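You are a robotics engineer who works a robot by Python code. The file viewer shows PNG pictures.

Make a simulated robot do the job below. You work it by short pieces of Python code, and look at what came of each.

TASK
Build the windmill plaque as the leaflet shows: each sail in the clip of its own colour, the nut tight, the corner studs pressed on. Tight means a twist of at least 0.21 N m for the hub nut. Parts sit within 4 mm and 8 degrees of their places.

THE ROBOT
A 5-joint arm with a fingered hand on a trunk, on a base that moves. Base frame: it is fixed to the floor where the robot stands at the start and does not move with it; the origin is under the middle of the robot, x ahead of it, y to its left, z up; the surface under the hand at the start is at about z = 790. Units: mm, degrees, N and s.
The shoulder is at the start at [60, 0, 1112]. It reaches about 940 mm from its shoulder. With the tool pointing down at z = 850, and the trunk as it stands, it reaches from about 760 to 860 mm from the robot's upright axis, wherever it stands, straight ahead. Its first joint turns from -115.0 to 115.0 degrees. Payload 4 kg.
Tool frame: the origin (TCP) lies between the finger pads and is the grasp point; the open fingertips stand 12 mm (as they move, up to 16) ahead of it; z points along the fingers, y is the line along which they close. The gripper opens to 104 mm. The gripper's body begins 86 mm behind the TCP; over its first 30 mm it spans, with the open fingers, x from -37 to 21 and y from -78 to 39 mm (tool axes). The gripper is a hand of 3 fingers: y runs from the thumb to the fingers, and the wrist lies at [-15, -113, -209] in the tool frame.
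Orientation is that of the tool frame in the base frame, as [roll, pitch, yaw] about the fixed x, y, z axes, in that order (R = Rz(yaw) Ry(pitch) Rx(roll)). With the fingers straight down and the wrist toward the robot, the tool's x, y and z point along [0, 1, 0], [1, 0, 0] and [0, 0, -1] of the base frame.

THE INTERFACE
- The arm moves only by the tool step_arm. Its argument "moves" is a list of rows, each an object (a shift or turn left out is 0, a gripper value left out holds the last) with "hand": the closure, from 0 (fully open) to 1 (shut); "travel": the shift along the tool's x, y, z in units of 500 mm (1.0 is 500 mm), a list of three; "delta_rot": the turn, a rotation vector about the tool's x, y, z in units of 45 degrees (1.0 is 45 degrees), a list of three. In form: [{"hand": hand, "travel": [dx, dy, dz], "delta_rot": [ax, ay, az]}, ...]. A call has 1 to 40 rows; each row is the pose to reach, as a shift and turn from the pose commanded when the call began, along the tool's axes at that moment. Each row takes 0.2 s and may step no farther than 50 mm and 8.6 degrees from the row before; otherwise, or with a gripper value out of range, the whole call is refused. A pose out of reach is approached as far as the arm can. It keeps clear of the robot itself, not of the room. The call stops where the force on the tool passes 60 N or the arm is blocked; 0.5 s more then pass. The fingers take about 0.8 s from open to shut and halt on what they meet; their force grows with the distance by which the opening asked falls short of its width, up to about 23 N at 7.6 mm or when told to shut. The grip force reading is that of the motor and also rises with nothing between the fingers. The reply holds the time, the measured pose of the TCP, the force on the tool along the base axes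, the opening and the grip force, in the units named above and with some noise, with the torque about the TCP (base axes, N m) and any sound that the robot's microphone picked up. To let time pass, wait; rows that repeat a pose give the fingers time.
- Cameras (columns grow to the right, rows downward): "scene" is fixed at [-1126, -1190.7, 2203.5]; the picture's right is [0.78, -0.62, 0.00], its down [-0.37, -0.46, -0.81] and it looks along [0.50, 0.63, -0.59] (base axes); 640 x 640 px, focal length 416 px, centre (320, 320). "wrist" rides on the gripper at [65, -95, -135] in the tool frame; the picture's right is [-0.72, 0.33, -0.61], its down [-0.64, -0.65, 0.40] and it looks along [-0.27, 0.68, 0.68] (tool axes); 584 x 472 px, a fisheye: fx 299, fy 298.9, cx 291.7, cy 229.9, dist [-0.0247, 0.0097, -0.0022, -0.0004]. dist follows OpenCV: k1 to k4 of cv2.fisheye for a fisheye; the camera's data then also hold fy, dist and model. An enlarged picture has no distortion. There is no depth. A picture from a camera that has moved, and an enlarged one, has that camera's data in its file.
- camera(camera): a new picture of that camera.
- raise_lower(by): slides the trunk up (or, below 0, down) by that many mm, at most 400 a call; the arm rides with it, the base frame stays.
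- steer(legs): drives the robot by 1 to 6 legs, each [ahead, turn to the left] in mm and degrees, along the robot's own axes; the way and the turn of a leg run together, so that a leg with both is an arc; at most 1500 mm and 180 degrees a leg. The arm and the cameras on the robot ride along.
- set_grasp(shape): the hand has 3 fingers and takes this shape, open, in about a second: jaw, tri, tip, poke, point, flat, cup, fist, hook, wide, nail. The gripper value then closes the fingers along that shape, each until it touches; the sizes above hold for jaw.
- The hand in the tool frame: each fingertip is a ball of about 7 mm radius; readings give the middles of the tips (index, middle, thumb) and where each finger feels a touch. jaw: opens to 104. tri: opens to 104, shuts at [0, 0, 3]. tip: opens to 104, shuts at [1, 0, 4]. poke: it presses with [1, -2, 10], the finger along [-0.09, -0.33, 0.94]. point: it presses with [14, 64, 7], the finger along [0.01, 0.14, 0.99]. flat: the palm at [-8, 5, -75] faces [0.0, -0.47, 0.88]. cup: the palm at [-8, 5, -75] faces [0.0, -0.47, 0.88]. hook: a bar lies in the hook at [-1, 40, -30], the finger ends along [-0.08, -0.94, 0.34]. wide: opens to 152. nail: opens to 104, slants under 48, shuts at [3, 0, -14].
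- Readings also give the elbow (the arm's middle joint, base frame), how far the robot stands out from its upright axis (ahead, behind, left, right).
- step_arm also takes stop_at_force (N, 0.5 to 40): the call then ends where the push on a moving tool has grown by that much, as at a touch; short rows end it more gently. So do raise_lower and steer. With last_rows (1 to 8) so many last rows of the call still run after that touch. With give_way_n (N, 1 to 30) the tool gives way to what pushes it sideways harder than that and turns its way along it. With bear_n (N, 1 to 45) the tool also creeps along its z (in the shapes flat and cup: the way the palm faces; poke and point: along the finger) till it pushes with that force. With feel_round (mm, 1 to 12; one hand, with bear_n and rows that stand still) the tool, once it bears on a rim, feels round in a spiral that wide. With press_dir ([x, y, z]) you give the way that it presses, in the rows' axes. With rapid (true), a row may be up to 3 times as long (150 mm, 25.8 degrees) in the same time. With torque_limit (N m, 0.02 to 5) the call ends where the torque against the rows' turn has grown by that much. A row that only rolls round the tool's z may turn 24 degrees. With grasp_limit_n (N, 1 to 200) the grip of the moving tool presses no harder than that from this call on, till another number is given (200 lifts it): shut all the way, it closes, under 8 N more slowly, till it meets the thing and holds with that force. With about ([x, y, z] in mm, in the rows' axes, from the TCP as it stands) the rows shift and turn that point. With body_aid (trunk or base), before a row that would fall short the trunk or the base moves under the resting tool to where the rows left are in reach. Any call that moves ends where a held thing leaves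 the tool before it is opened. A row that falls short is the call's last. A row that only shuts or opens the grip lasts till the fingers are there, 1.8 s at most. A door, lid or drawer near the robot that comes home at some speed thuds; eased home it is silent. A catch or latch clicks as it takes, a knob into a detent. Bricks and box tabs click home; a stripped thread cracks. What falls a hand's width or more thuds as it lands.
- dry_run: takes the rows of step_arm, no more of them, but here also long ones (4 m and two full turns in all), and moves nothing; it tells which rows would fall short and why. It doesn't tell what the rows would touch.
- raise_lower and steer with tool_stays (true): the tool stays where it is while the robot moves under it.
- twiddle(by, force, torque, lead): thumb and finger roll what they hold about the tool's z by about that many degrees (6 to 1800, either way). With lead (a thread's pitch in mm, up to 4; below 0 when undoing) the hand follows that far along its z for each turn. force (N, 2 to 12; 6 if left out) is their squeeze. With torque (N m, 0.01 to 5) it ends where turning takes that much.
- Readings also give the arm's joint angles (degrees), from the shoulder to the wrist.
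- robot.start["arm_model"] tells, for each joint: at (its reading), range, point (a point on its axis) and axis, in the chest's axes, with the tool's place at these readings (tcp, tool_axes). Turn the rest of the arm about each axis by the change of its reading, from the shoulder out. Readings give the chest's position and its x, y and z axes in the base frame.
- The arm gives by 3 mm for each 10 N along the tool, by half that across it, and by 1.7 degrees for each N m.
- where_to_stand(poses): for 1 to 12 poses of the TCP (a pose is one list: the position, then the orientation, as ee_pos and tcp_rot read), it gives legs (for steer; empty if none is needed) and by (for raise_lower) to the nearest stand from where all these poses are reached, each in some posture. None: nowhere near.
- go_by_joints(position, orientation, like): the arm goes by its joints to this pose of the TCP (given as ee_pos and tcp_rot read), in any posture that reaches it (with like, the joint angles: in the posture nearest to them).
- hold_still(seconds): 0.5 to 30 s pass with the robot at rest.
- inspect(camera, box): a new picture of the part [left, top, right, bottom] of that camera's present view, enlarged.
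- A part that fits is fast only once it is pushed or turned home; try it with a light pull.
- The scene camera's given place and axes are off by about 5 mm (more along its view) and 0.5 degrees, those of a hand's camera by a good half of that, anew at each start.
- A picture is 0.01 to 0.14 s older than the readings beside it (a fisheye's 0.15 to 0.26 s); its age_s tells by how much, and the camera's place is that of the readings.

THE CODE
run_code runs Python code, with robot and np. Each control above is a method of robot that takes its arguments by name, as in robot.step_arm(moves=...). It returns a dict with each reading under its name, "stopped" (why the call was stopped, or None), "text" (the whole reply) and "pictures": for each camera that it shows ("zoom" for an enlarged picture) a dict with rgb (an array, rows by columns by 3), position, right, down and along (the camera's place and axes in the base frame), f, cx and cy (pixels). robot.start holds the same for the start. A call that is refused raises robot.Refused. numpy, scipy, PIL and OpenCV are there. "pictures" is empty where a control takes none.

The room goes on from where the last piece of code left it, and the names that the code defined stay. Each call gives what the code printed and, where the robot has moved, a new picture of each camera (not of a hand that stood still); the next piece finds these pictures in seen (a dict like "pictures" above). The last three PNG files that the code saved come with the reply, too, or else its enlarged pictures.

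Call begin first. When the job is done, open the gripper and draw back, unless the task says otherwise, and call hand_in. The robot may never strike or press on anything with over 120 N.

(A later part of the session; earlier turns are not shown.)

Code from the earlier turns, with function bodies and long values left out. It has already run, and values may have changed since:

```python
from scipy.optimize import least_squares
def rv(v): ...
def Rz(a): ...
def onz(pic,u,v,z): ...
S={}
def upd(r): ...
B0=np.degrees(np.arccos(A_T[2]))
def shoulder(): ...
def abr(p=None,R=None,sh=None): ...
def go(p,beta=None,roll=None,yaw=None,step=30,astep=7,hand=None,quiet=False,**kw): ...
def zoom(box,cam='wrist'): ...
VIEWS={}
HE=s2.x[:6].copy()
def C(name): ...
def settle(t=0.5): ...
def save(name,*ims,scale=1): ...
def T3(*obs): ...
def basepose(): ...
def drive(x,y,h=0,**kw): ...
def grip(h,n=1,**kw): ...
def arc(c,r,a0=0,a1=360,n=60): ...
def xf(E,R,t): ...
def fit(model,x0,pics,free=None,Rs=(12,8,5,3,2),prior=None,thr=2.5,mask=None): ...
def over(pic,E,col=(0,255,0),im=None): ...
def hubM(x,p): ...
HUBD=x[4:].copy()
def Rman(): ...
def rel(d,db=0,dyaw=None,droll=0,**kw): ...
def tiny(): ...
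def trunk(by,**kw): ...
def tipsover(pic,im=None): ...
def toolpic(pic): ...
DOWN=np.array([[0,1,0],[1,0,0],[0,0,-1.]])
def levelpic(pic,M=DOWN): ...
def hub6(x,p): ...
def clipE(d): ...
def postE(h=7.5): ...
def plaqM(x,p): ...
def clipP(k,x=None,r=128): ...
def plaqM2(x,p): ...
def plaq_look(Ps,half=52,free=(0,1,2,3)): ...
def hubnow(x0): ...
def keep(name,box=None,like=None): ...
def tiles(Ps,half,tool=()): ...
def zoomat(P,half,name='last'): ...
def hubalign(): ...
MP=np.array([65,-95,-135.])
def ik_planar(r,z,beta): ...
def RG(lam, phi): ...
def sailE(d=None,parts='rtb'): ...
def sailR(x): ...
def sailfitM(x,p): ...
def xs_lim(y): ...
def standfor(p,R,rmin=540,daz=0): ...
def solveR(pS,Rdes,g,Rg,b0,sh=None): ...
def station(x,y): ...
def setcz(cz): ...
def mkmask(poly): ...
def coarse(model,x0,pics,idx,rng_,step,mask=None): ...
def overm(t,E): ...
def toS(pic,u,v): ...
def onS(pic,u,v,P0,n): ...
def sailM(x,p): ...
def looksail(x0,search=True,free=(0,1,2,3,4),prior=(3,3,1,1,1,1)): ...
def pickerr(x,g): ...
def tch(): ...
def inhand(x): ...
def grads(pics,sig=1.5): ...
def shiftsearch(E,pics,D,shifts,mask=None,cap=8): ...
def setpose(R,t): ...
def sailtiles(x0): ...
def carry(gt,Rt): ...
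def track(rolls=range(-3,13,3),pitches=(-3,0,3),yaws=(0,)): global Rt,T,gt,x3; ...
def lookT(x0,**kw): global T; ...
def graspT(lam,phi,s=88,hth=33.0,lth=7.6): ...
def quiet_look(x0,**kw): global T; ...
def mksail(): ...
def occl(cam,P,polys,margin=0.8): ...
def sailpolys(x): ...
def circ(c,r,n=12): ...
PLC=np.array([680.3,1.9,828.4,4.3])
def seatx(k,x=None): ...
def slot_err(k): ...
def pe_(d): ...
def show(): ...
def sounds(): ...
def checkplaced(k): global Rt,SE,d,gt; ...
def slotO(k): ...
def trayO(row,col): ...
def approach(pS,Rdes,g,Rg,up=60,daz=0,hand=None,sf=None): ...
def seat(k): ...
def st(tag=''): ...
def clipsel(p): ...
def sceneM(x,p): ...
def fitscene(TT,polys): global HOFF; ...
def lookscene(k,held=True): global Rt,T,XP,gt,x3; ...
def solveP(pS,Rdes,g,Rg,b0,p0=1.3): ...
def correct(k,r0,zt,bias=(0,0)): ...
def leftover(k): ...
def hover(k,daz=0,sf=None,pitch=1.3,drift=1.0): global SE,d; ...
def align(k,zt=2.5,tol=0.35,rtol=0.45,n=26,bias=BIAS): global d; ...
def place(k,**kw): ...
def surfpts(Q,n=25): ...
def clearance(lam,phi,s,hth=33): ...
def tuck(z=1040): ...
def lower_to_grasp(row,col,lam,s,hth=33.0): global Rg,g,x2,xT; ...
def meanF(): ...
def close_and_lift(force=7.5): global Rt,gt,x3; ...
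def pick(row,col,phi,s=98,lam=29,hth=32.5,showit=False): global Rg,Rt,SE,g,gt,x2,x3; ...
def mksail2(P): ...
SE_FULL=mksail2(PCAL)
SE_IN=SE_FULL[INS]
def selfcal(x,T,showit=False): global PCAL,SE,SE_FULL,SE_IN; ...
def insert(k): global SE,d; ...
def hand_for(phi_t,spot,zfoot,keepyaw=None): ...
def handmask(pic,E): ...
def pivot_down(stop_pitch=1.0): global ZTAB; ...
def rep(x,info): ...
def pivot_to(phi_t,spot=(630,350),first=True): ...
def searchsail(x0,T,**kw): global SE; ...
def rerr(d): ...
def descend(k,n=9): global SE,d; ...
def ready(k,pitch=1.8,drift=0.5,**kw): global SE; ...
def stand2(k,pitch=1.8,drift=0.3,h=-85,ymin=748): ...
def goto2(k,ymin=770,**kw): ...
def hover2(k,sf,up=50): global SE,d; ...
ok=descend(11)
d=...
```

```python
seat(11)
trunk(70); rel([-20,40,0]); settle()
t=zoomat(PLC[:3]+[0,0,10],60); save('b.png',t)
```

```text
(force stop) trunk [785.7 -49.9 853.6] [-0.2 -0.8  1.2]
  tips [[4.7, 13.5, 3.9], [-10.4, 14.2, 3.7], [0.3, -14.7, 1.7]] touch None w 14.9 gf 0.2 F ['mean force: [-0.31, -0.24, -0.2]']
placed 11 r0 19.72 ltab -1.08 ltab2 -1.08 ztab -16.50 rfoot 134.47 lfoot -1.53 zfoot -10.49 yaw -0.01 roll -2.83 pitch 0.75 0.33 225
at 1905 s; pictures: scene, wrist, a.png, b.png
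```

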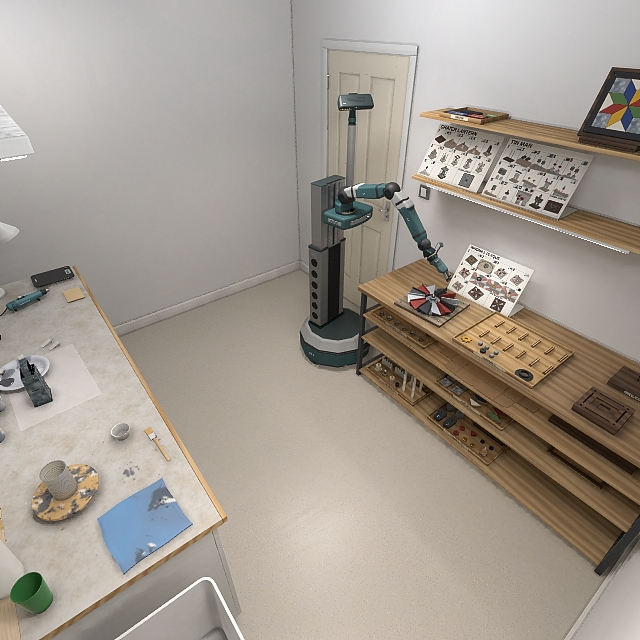

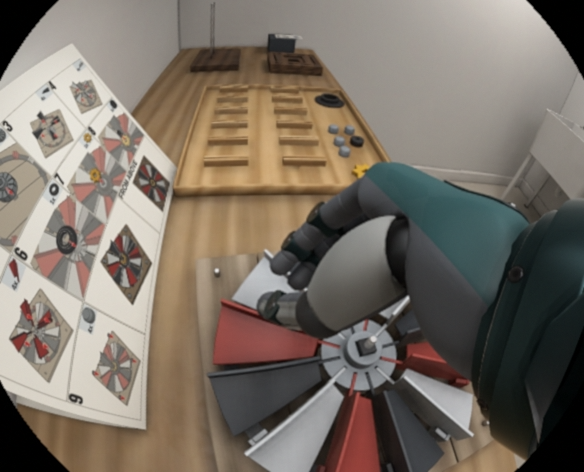

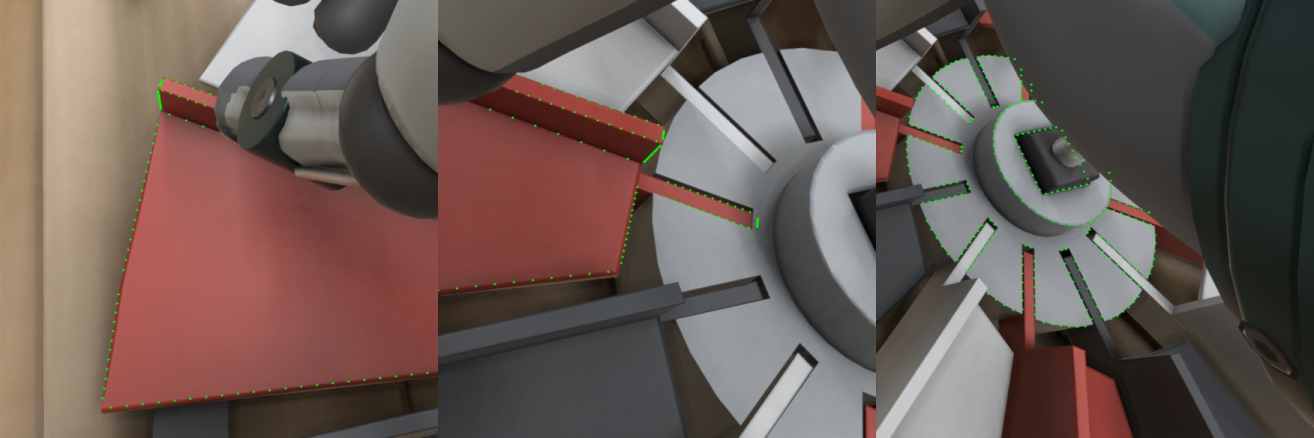

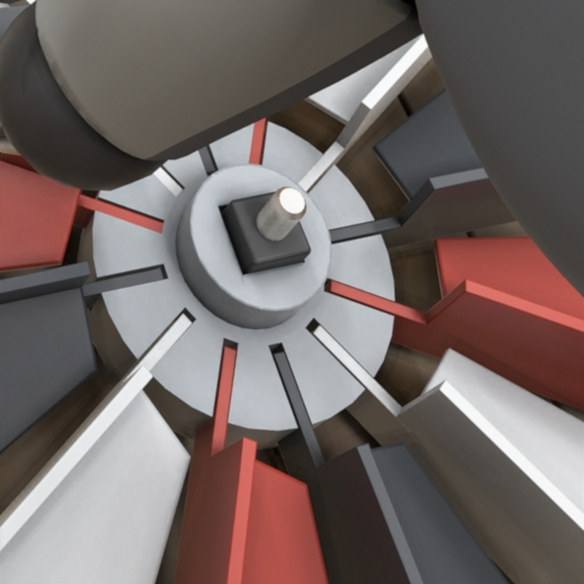

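```python
def rot(im): return np.ascontiguousarray(np.rot90(im['rgb'] if isinstance(im,dict) else im,-1))
a=zoom([25,185,115,295]); b=zoom([65,135,140,220]); c=zoom([90,100,150,165]); e=zoom([90,215,165,315]); f=zoom([75,300,155,415])
save('a.png',rot(a),rot(b),rot(c),scale=0.9); save('b.png',rot(e),rot(f))
```

```text
at 1905 s; pictures: a.png, b.png
```

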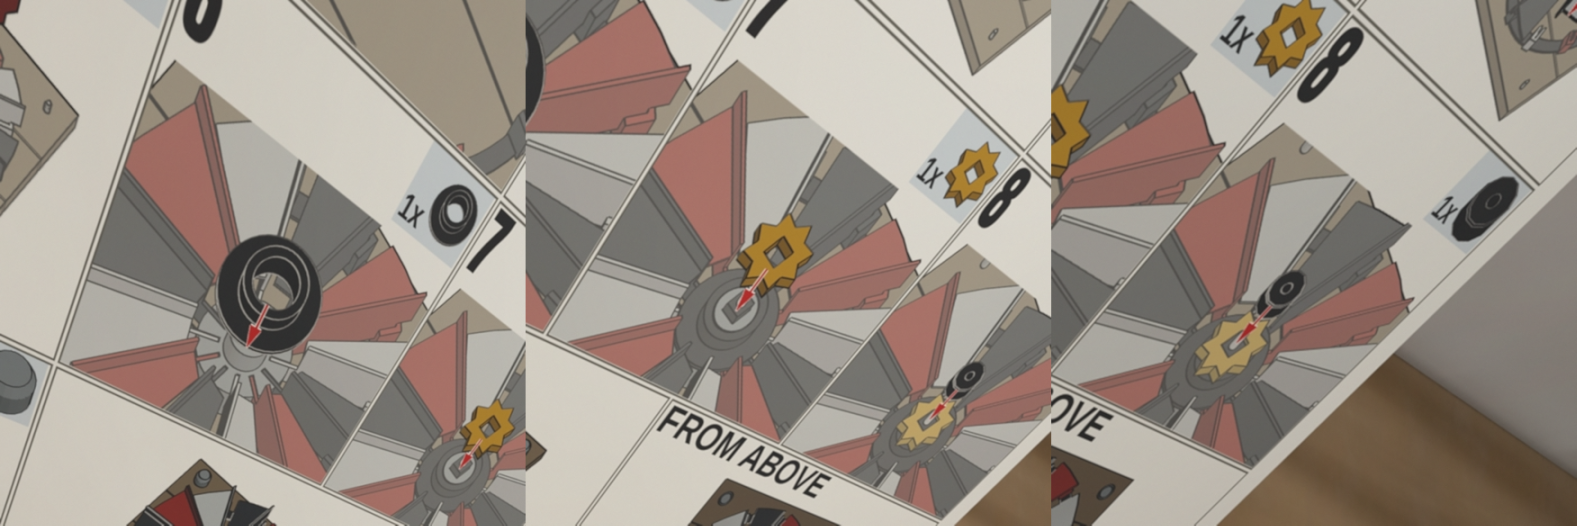

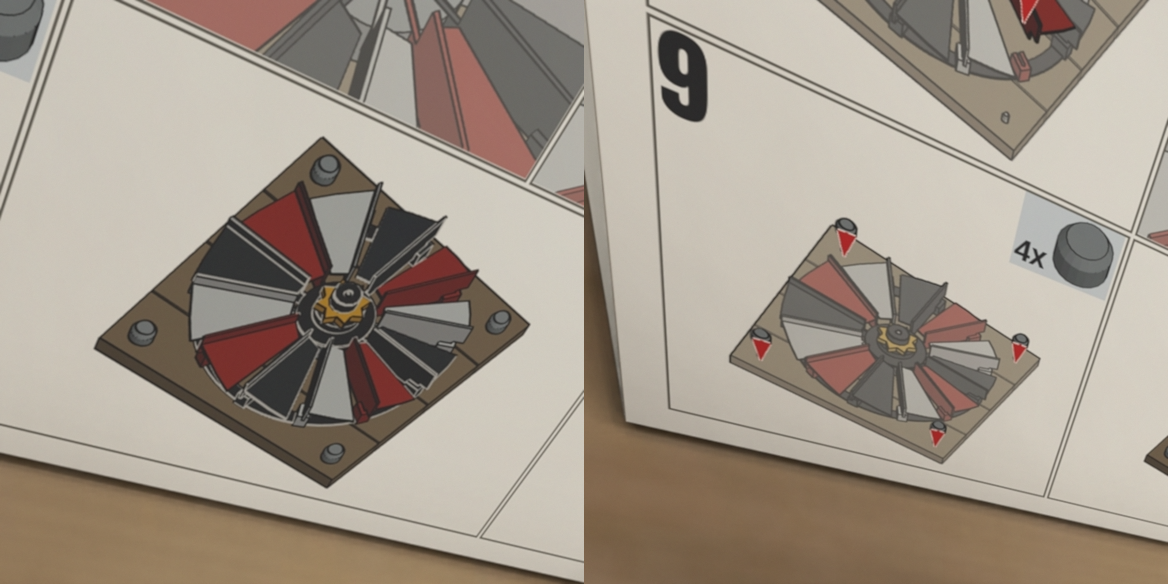

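```python
tuck(); az,b,r_,_=abr(); sh=shoulder(); h=np.radians(basepose()[2])
go([sh[0]+480*np.cos(h),sh[1]+480*np.sin(h),1040],B0,0); print(S['r']['stands out'],B0)
upd(robot.steer(legs=[[-250,0]])); st()
drive(30,660,-90)
drive(0,-480,0); tiny()
```

```text
go t 1910.6 p [ 671.   234.6 1038.9] abr [-83.89  36.8    0.49  -0.01] F [-0.2 -0.3  0.6] T [-0.01  0.    0.01] w 14.9 gf 0.0 q [  1.8  36.4 127.2 -20.4  -0.3] base [594.7 767.1 -82. ] cz 1328.2  
[594.0, 286.0, 326.0, 326.0] 36.998164035176856
 t 1912.5 p [ 637.5  481.9 1039.4] abr [-83.42  36.8   -0.16  -0.25] F [0.4 0.2 0.4] T [ 0.04 -0.06 -0.01] w 14.9 gf 0.1 q [  1.8  36.4 127.2 -20.5  -0.1] base [ 562.4 1019.7  -81.9] cz 1328.5  
drive t 1921.4 p [  22.1  108.3 1039.8] abr [-91.97  36.7    0.3    0.22] F [ 0.   0.1 -0.3] T [0.01 0.01 0.  ] w 14.9 gf 0.1 q [  1.8  36.4 127.2 -20.5  -0.1] base [ 22.6 648.1 -89.9] cz 1328.7  
drive t 1931.4 p [ 543.9 -476.4 1039.2] abr [-1.94 36.9   0.33  0.12] F [ 0.1 -0.1 -0.8] T [ 0.   -0.01 -0.02] w 14.9 gf 0.0 q [  1.9  36.5 127.2 -20.6  -0.2] base [   4.9 -478.6    0.4] cz 1328.5
at 1931 s; pictures: scene, wrist, n.png
```

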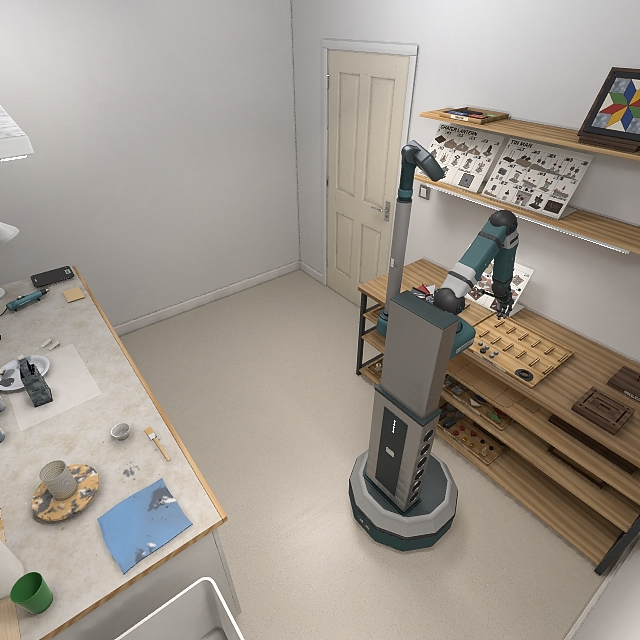

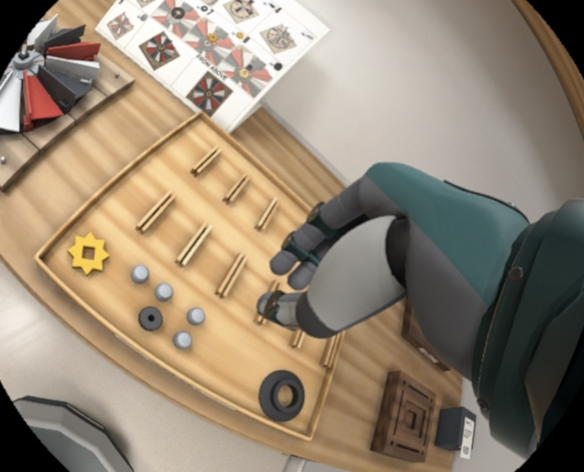

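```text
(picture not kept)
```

```python
trunk(-140); go([580,-490,880],B0,0); settle()
keep('f1'); tiles([[555,-340,800],[560,-440,803]],[55,75]); VIEWS['s1']=VIEWS['tile0']; VIEWS['n1']=VIEWS['tile1']
save('a.png',C('s1'),C('n1'))
go([520,-400,870],B0,0); settle()
keep('f2'); tiles([[555,-340,800],[560,-440,803]],[55,75]); VIEWS['s2']=VIEWS['tile0']; VIEWS['n2']=VIEWS['tile1']
save('b.png',C('s2'),C('n2'))
```

```text
go t 1934.6 p [ 579.7 -489.2  880.4] abr [-3.07 36.8   0.26 -0.06] F [-0.5  0.2  0.4] T [ 0.01 -0.01  0.01] w 14.9 gf 0.0 q [  3.2  42.6 119.2 -18.6  -0.3] base [   4.9 -478.6    0.3] cz 1189.5  
go t 1936.4 p [ 519.7 -401.9  872. ] abr [ 7.43 37.1   0.2   0.02] F [-0.4 -0.6  0.3] T [-0.01 -0.01  0.01] w 14.9 gf 0.1 q [ -7.3  40.5 129.5 -27.1  -0.1] base [   4.9 -478.6    0.3] cz 1189.5
at 1937 s; pictures: scene, wrist, a.png, b.png
```

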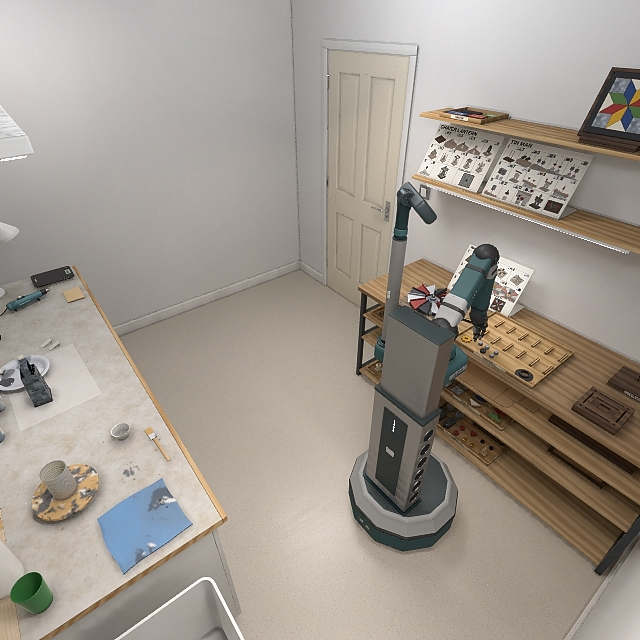

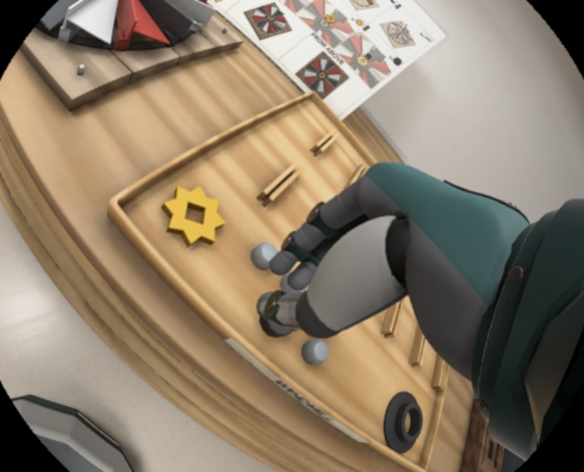

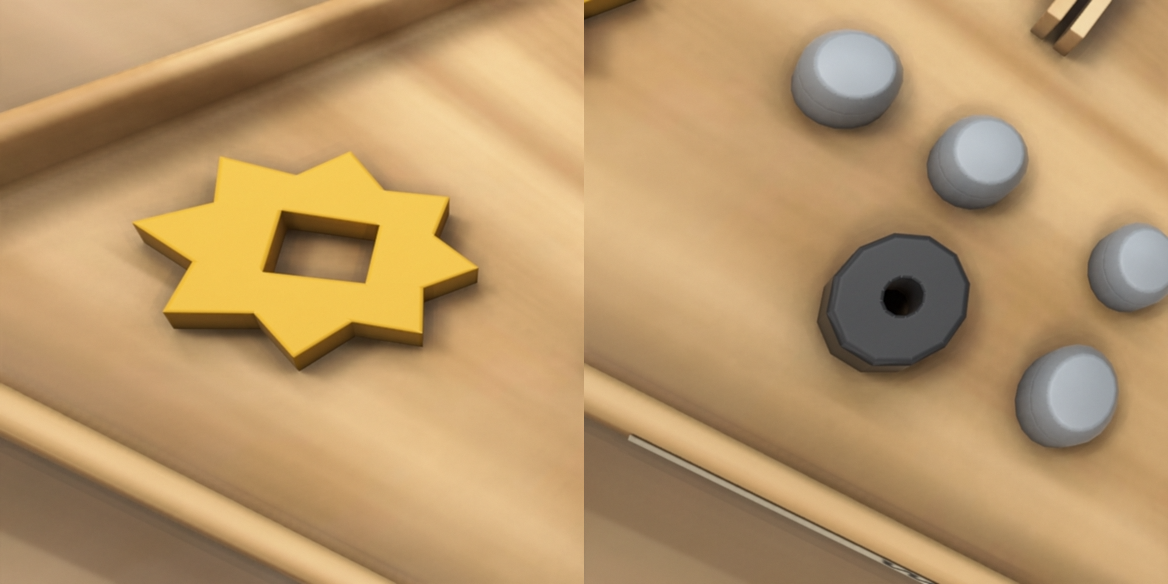

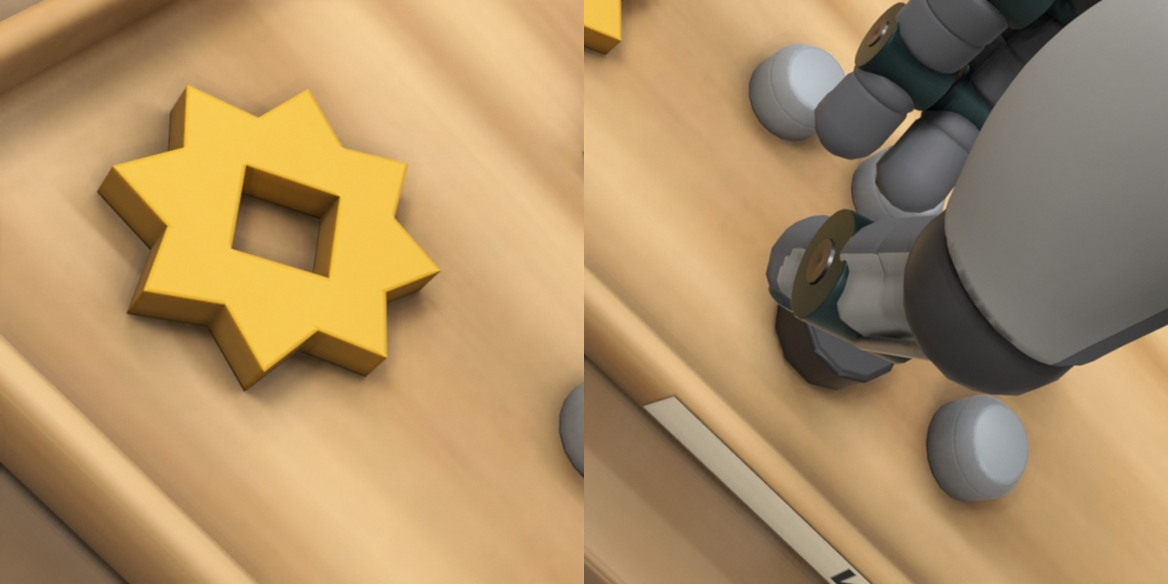

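```python
p1=[(134,224),(220,157),(351,152),(447,197),(478,268),(422,333),(298,357),(164,312),(282,211),(378,226),(366,283),(262,270)]
p2=[(113,166),(188,86),(308,90),(406,164),(439,271),(386,358),(264,372),(143,291),(247,165),(339,196),(329,278),(231,248)]
SP=np.array([T3(('s1',*a),('s2',*b)) for a,b in zip(p1,p2)]); print(SP)
c=SP[:8,:3].mean(0); print(c); v=SP[:,:2]-c[:2]; print(np.c_[np.hypot(*v.T),np.degrees(np.arctan2(v[:,1],v[:,0]))])
print('valleys',[np.linalg.norm(onz(C('s2'),u,v_,c[2])-c) for u,v_ in((259,116),(342,147),(396,219),(387,291),(319,330),(224,304),(168,224),(185,146))])
print('bottom',T3(('s1',174,328),('s2',127,313)),T3(('s1',300,370),('s2',246,391)))
go([570,-640,885],B0,0); settle()
keep('f3'); VIEWS['r1']=VIEWS['f3']; zoomat([545,-660,803],70,'r1')
go([520,-720,880],B0,0); settle()
keep('f4'); zoomat([545,-660,803],70,'r2'); save('a.png',C('r1'),C('r2'))
```

```text
[[ 543.24 -303.39  803.24    0.37]
 [ 564.51 -299.18  803.99    0.6 ]
 [ 583.22 -311.12  803.47    0.61]
 [ 587.14 -332.49  803.97    0.6 ]
 [ 575.61 -350.99  803.07    0.58]
 [ 553.95 -355.48  803.23    0.63]
 [ 536.18 -343.4   802.18    0.57]
 [ 531.12 -321.66  803.13    0.58]
 [ 561.46 -315.67  803.92    0.48]
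 [ 570.66 -329.45  803.93    0.41]
 [ 557.26 -338.94  803.47    0.62]
 [ 547.73 -324.74  803.75    0.75]]
[ 559.37 -327.21  803.28]
[[  28.77  124.11]
 [  28.5    79.62]
 [  28.77   34.01]
 [  28.27  -10.75]
 [  28.79  -55.66]
 [  28.78 -100.85]
 [  28.28 -145.09]
 [  28.8   168.87]
 [  11.73   79.76]
 [  11.51  -11.22]
 [  11.91 -100.23]
 [  11.9   168.01]]
valleys [np.float64(20.314243787246), np.float64(20.10379476509982), np.float64(20.752441445414984), np.float64(20.85259744007107), np.float64(20.924982522337704), np.float64(20.929120453179397), np.float64(20.381890223446675), np.float64(20.177099156672018)]
bottom [ 531.01 -321.74  794.95    0.61] [ 535.59 -343.47  795.06    0.65]
go t 1939.3 p [ 568.4 -637.8  885.5] abr [-19.37  37.    -0.04  -0.16] F [-0.9  0.1  0.4] T [-0.02 -0.02  0.01] w 14.9 gf 0.0 q [ 19.5  42.9 116.6 -16.5   0.1] base [   4.9 -478.6    0.3] cz 1189.5  
go t 1941.1 p [ 517.3 -718.5  879.3] abr [-29.91  37.1    0.03   0.14] F [-0.2 -0.5 -1.1] T [ 0.03 -0.01  0.04] w 14.9 gf 0.0 q [ 29.8  42.7 119.8 -19.5   0.1] base [   4.9 -478.6    0.3] cz 1189.5
at 1942 s; pictures: scene, wrist, a.png
```

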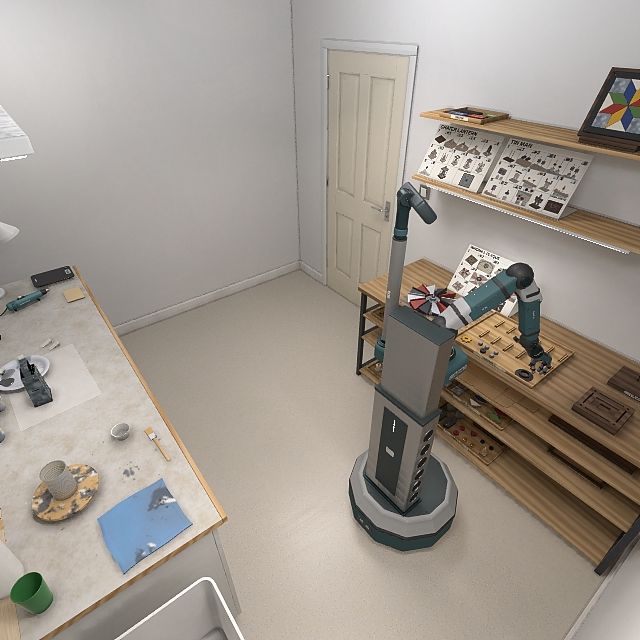

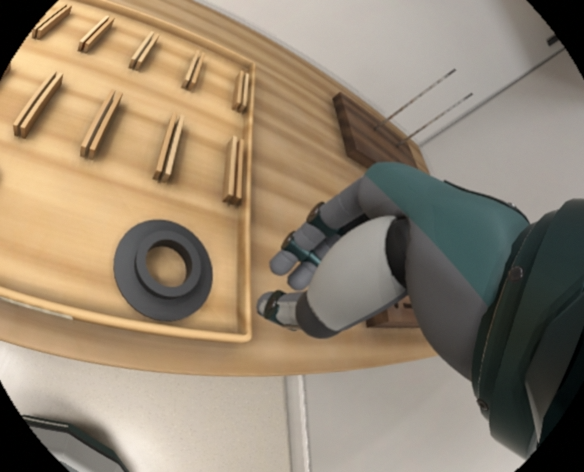

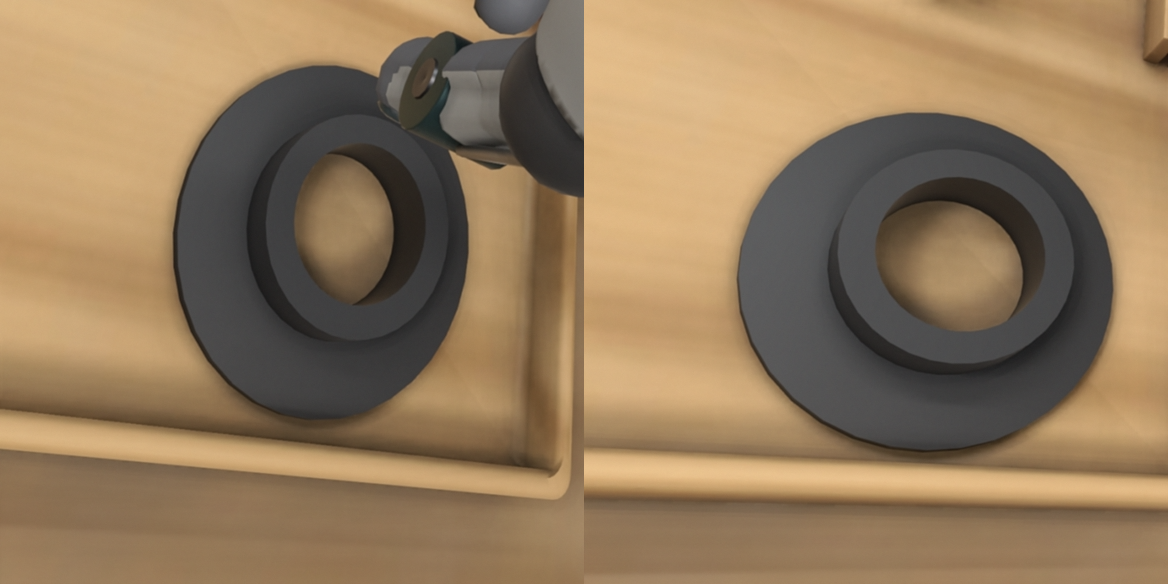

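```python
def fitcirc(obs,x0):
    def f(x):
        o=[]
        for pic,pts in obs:
            for u,v in pts: P=onz(pic,u,v,x[2]); o.append(np.hypot(*(P[:2]-x[:2]))-x[3])
        return np.array(o)
    s=least_squares(f,x0); return s.x,np.abs(s.fun).max()
print('inner',fitcirc([(C('r1'),[(294,220),(355,144),(425,225),(360,305)]),(C('r2'),[(292,248),(373,177),(461,258),(380,331)])],[545,-660,810,18]))
print('outer',fitcirc([(C('r1'),[(267,225),(355,114),(448,235),(355,341)]),(C('r2'),[(254,250),(368,149),(490,260),(370,364)])],[545,-660,810,26]))
print('flange',fitcirc([(C('r1'),[(178,240),(325,66),(468,240),(315,419)]),(C('r2'),[(155,275),(340,113),(529,280),(345,448)])],[545,-660,799,42]))
print('innerbot',fitcirc([(C('r1'),[(345,155),(393,220),(380,278)]),(C('r2'),[(355,201),(420,232),(438,280),(310,212)])],[545,-660,796,18]))
print(HUBD, DOWN, MP, HE)
```

```text
inner (array([ 548.9 , -666.34,  808.48,   18.86]), np.float64(0.641922241245652))
outer (array([ 548.73, -666.24,  808.98,   26.2 ]), np.float64(0.783211352682077))
flange (array([ 548.88, -666.26,  796.03,   42.14]), np.float64(0.6431017815765898))
innerbot (array([ 548.8 , -665.97,  793.85,   18.63]), np.float64(1.1672921960832348))
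[17.58  8.34 15.71 39.48  1.79 21.43] [[ 0.  1.  0.]
 [ 1.  0.  0.]
 [ 0.  0. -1.]] [  65.  -95. -135.] [-0.13 -3.42 -2.81 -0.11  0.48 -0.11]
at 1942 s; pictures: none, as the robot has not moved
```

```python
def tipsmean(n=6):
    a=[]
    for _ in range(n): upd(robot.hold_still(seconds=0.5)); a.append(S['r']['fingertips'])
    return np.mean(a,0)
RING=np.array([548.8,-666.2,809.3])
go([RING[0],RING[1],850],B0,0,hand=0.5); grip(0.5,3); print(S['w'],tipsmean(4))
grip(0.41,3); print(S['w'],tipsmean(4))
t=zoomat(RING,100); save('a.png',tipsover(t))
```

```text
go t 1942.6 p [ 548.7 -667.   851. ] abr [-23.15  36.6    0.32  -0.01] F [-0.2 -0.7  0.2] T [-0.01  0.02 -0.02] w 50.4 gf 0.0 q [ 23.2  47.5 116.7 -20.8  -0.3] base [   4.9 -478.6    0.3] cz 1189.5  
50.4 [[  6.4  33.2   4.1]
 [-10.5  32.6   4.4]
 [  0.4 -34.4   2.2]]
59.6 [[  6.3  37.1   3.3]
 [-11.2  38.2   4.6]
 [ -0.1 -39.8   2.6]]
at 1948 s; pictures: scene, wrist, a.png
```

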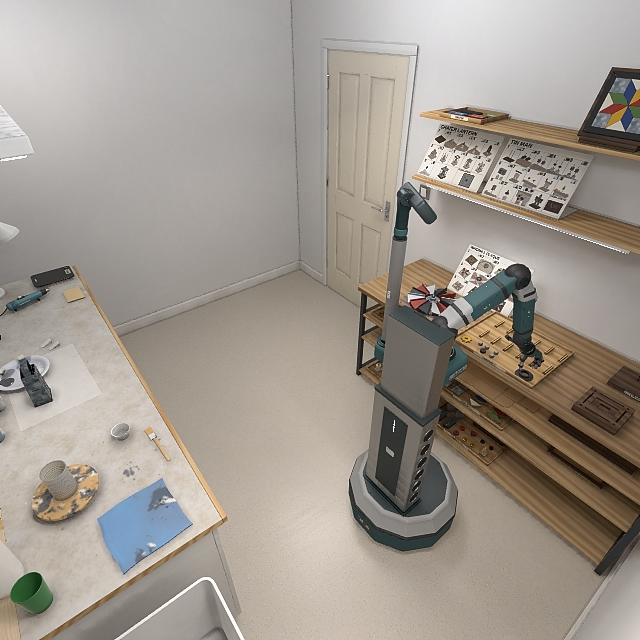

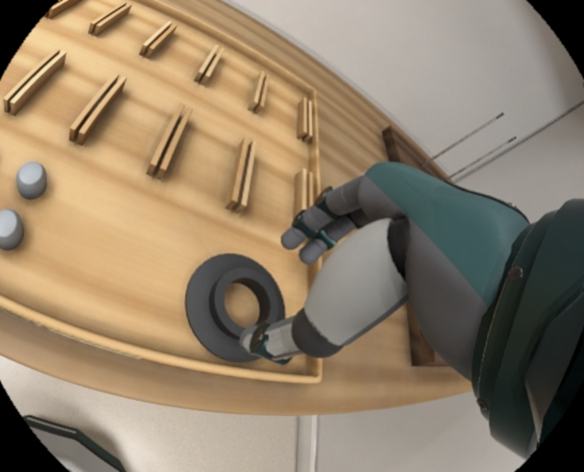

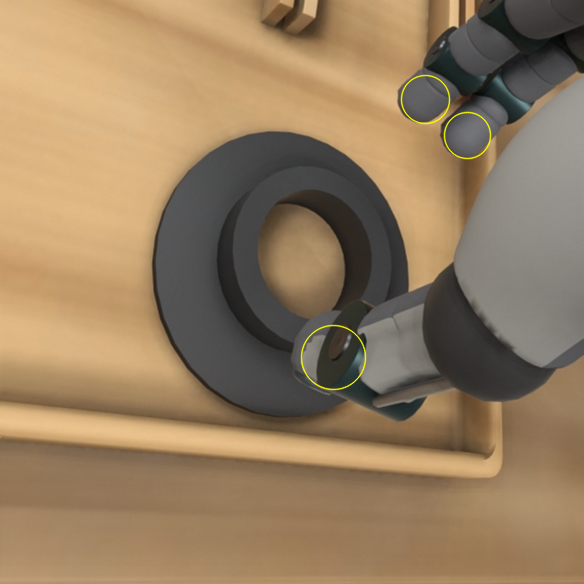

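```python
def tilt(x): return rv([0,x[4],0])@rv([x[3],0,0])
def ringE(dm):
    ri,ro,rf,hf=dm
    return np.vstack([arc([0,0,0],ri,n=60),arc([0,0,0],ro,n=80),arc([0,0,-hf],rf,n=100)])
def ringM(x,p): return xf(ringE(x[5:9]),tilt(x),x[:3])
VIEWS['r3']=VIEWS['last']
res=[]
for nme in ('r1','r2','r3'):
    x,info=fit(ringM,np.r_[548.8,-666.2,809.3,0,0,18.7,26.2,42.1,12.5],[C(nme)],free=[0,1,5,6,7,8],thr=1.0); print(x,info); res.append(x)
RD=np.mean(res,0)[5:]; print(RD)
save('a.png',*[over(C(n),ringM(x,0)) for n,x in zip(('r1','r2','r3'),res)],scale=0.9)
```

```text
[ 549.4  -666.35  809.3     0.      0.     18.84   26.13   42.2    12.81] {'n': 240, 'inl': 0.93, 'med': 0.13}
[ 547.84 -665.75  809.3     0.      0.     18.82   26.11   42.15   12.68] {'n': 240, 'inl': 0.98, 'med': 0.13}
[ 547.16 -665.27  809.3     0.      0.     18.82   26.14   42.15   12.72] {'n': 240, 'inl': 0.83, 'med': 0.11}
[18.83 26.13 42.17 12.74]
at 1948 s; pictures: a.png
```

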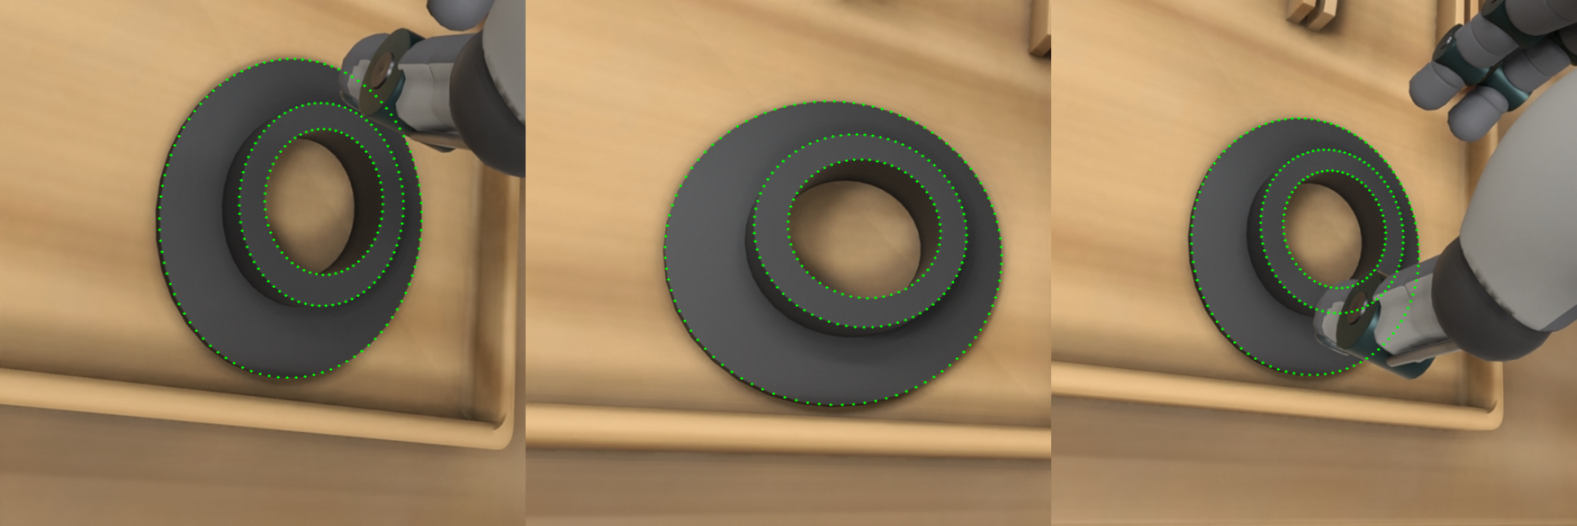

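```python
def lookring(x0,free=(0,1,2),half=85,prior=None):
    global TR
    TR=tiles([x0[:3]-[0,0,6]],half); x=np.r_[x0[:5],RD]; D=grads(TR)
    sh=np.array([[a,b,0] for a in np.arange(-4,4.1,0.5) for b in np.arange(-4,4.1,0.5)])
    x[:3]+=sh[shiftsearch(ringM(x,0),TR,D,sh).argmax()]
    x,info=fit(ringM,x,TR,free=list(free),thr=1.0,Rs=(8,5,3,2),prior=prior); return x,info
def intool(P): return S['R'].T@(np.array(P)-S['p'])
def centre_err(P,c):
    """level shift that brings the tool line through c=(x,y) onto P"""
    q=intool(P); v=S['R']@np.array([q[0]-c[0],q[1]-c[1],0]); return np.array([v[0],v[1],0])
xr=np.r_[RING,0,0]
go([RING[0]+1,RING[1]+2,826],B0,0,quiet=True); settle()
for i in range(4):
    xr,info=lookring(xr); e=centre_err(xr[:3],(-2.4,0.5)); print(xr[:3],info,e,intool(xr[:3]))
    if np.linalg.norm(e)<0.7: break
    rel(e); settle()
dz=intool(xr[:3])[2]-0.5
trunk(-dz,stop_at_force=2); settle(); tch(); xr,info=lookring(xr); print(xr[:3],info,intool(xr[:3])); st()
save('a.png',tipsover(TR[0],over(TR[0],ringM(xr,0))))
```

```text
[ 547.74 -665.56  809.69] {'n': 240, 'inl': 0.72, 'med': 0.15} [-4.01  1.89  0.  ] [-2.2  -3.93 16.25]
[ 547.31 -665.36  808.86] {'n': 240, 'inl': 0.77, 'med': 0.15} [-0.32  0.19  0.  ] [-2.35  0.13 16.43]
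  (force stop) trunk [ 548.5 -663.   812.1] [-0.9 -0.2  0.5]
  tips [[6.3, 37.1, 3.3], [-11.2, 38.2, 4.6], [-0.1, -39.8, 2.6]] touch [None, [-7.3, 36.6, 11.9], None] w 60.2 gf 0.0 F ['mean force: [0.04, 0.13, 0.48]']
[ 549.06 -665.13  809.83] {'n': 240, 'inl': 0.64, 'med': 0.23} [-2.5   0.49  2.09]
 t 1952.7 p [ 549.57 -662.64  811.93] abr [-22.68  37.15  -0.09   0.07] F [0.1 0.8 0.6] T [-0.03 -0.01  0.01] w 60.2 gf 0.0 q [ 22.9  51.1 115.8 -24.1   0. ] base [   4.9 -478.6    0.3] cz 1173.4
at 1953 s; pictures: scene, wrist, a.png
```

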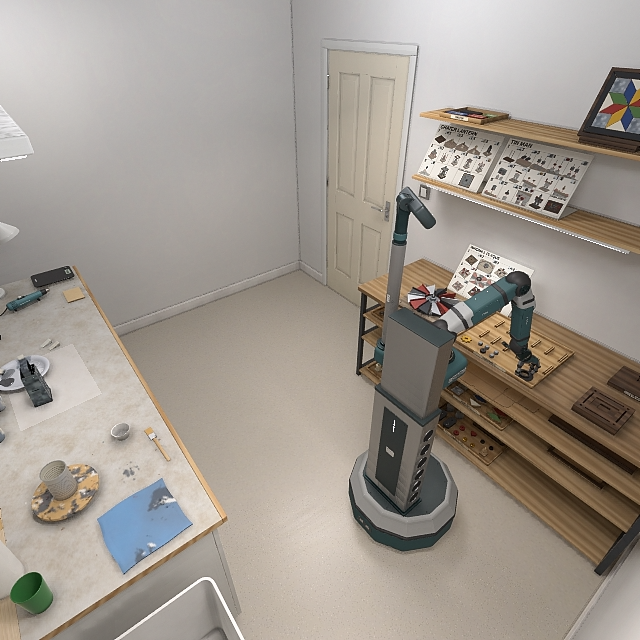

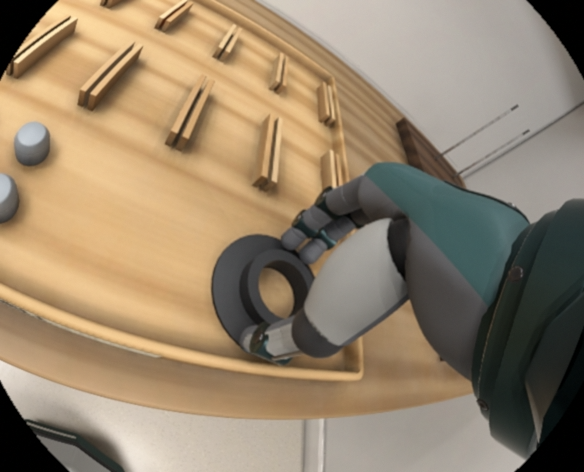

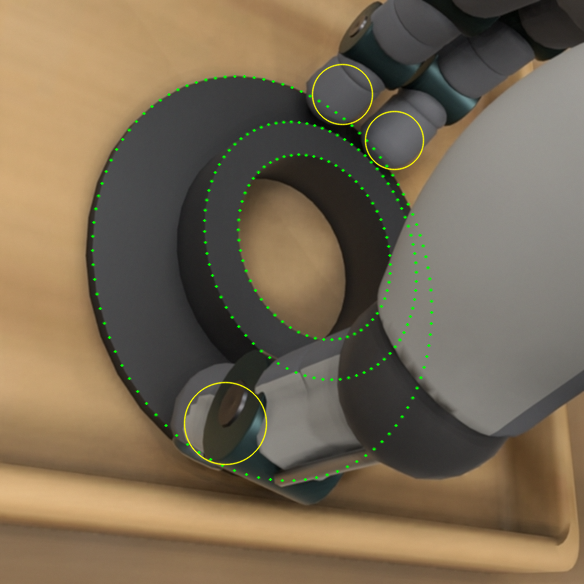

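```python
for nme,x,pts in (('r1',res[0],[(247,235),(258,285),(290,325)]),('r2',res[1],[(244,270),(290,352),(360,374)])):
    pic=C(nme)
    for u,v in pts:
        zs=np.arange(790,810,0.1); rr=np.array([np.hypot(*(onz(pic,u,v,z)[:2]-x[:2])) for z in zs]); i=np.abs(rr-26.13).argmin(); print(nme,809.3-zs[i],rr[i])
t=zoomat(xr[:3]+S['R']@[22,0,8],28); g_=np.clip((t['rgb']/255.)**0.6*330,0,255).astype(np.uint8)
t2=zoomat(S['p']+S['R']@[-2,34,8],24); g2=np.clip((t2['rgb']/255.)**0.6*330,0,255).astype(np.uint8); save('a.png',g_,g2)
```

```text
r1 10.199999999997885 26.151291083614133
r1 10.199999999997885 26.12590239585235
r1 9.599999999997749 26.141892675259978
r2 9.99999999999784 26.124181188715504
r2 10.199999999997885 26.11952455728441
r2 9.29999999999768 26.13547290423471
at 1953 s; pictures: a.png
```

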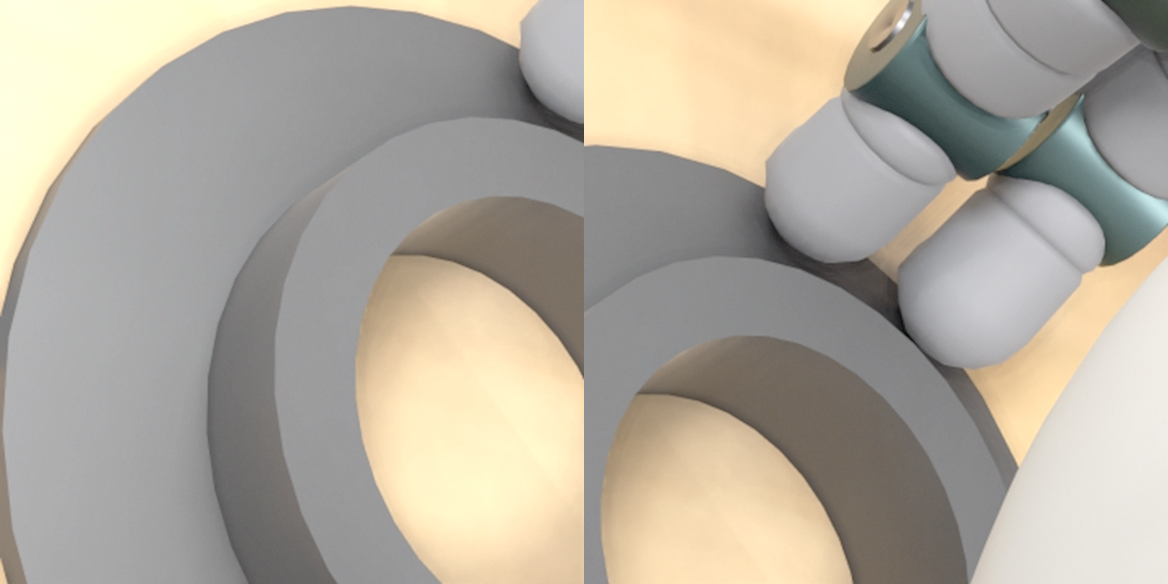

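```python
rel([0,0,0.3],db=1.5); settle(); tch(); xr,info=lookring(xr); print(xr[:3],info,intool(xr[:3]),abr())
tp=np.array([[6.3,33,3.6],[-11,33,4.5],[0,-35,2.5]])
print('tip depth below top',[xr[2]-(S['p']+S['R']@t)[2] for t in tp])
```

```text
tips [[6.3, 37.1, 3.3], [-11.2, 38.2, 4.6], [-0.1, -39.8, 2.6]] touch None w 60.3 gf 0.0 F ['mean force: [-0.12, 0.0, 0.04]']
[ 548.79 -665.08  810.06] {'n': 240, 'inl': 0.63, 'med': 0.22} [-2.93  0.76  1.8 ] (np.float64(-22.608584827952264), np.float64(38.75736435675683), np.float64(-0.22377334654039477), np.float64(-0.024810736276522798))
tip depth below top [np.float64(0.787460491298134), np.float64(1.723770826767577), np.float64(1.7887094400338128)]
at 1954 s; pictures: scene, wrist, 3768_zoom.png
```

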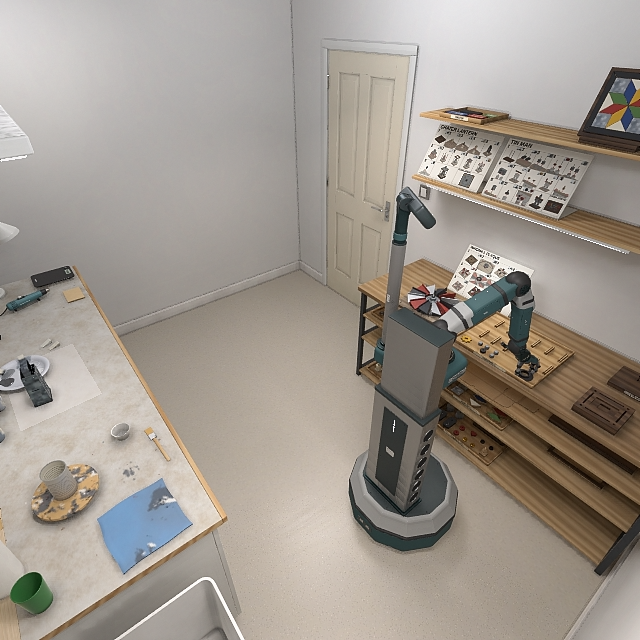

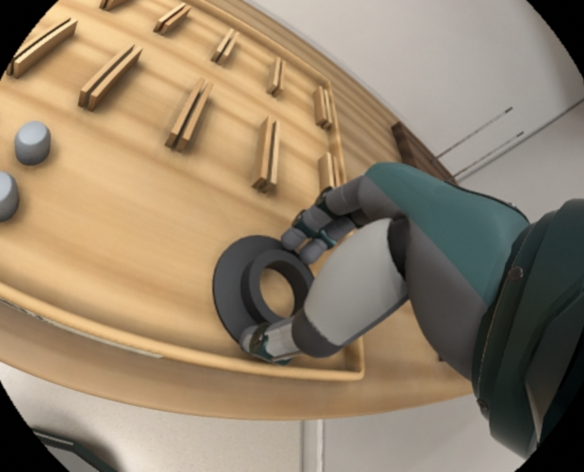

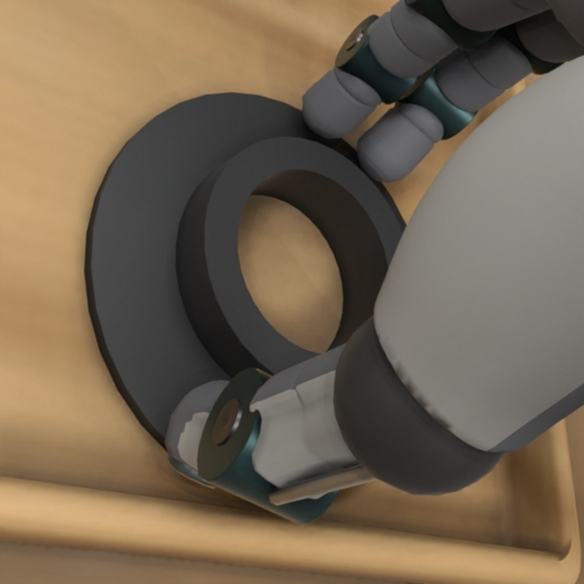

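```python
trunk(-0.5); grip(1.0,1,grasp_limit_n=8); grip(1.0,3); settle(1.0); tch()
xr,info=lookring(xr,free=(0,1,2,3,4)); print(xr[:5],info,intool(xr[:3]))
trunk(12); settle(); tch(); xr[2]+=12; xr,info=lookring(xr,free=(0,1,2,3,4)); print(xr[:5],info,intool(xr[:3]))
save('a.png',tipsover(TR[0],over(TR[0],ringM(xr,0))))
```

```text
tips [[6.4, 31.2, 4.5], [-11.3, 33.3, 3.9], [-0.5, -34.9, 2.8]] touch [[6.3, 26.8, 4.0], [-9.1, 27.9, 3.9], [-1.6, -37.8, 10.8]] w 51.5 gf 8.0 F ['mean force: [0.22, 0.23, 0.55]']
[ 551.93 -666.13  810.82   -0.13   -0.8 ] {'n': 240, 'inl': 0.58, 'med': 0.24} [-2.62  4.03  1.37]
  tips [[6.4, 31.2, 4.5], [-11.3, 33.3, 3.9], [-0.5, -34.9, 2.8]] touch [[5.6, 27.4, 3.5], [-8.9, 27.5, 4.6], [-2.7, -38.5, 11.5]] w 51.3 gf 8.2 F ['mean force: [-0.17, -0.02, -0.59]']
[ 550.51 -667.53  822.29   -0.06   -1.  ] {'n': 240, 'inl': 0.6, 'med': 0.24} [-2.67  4.02  1.46]
at 1958 s; pictures: scene, wrist, a.png
```

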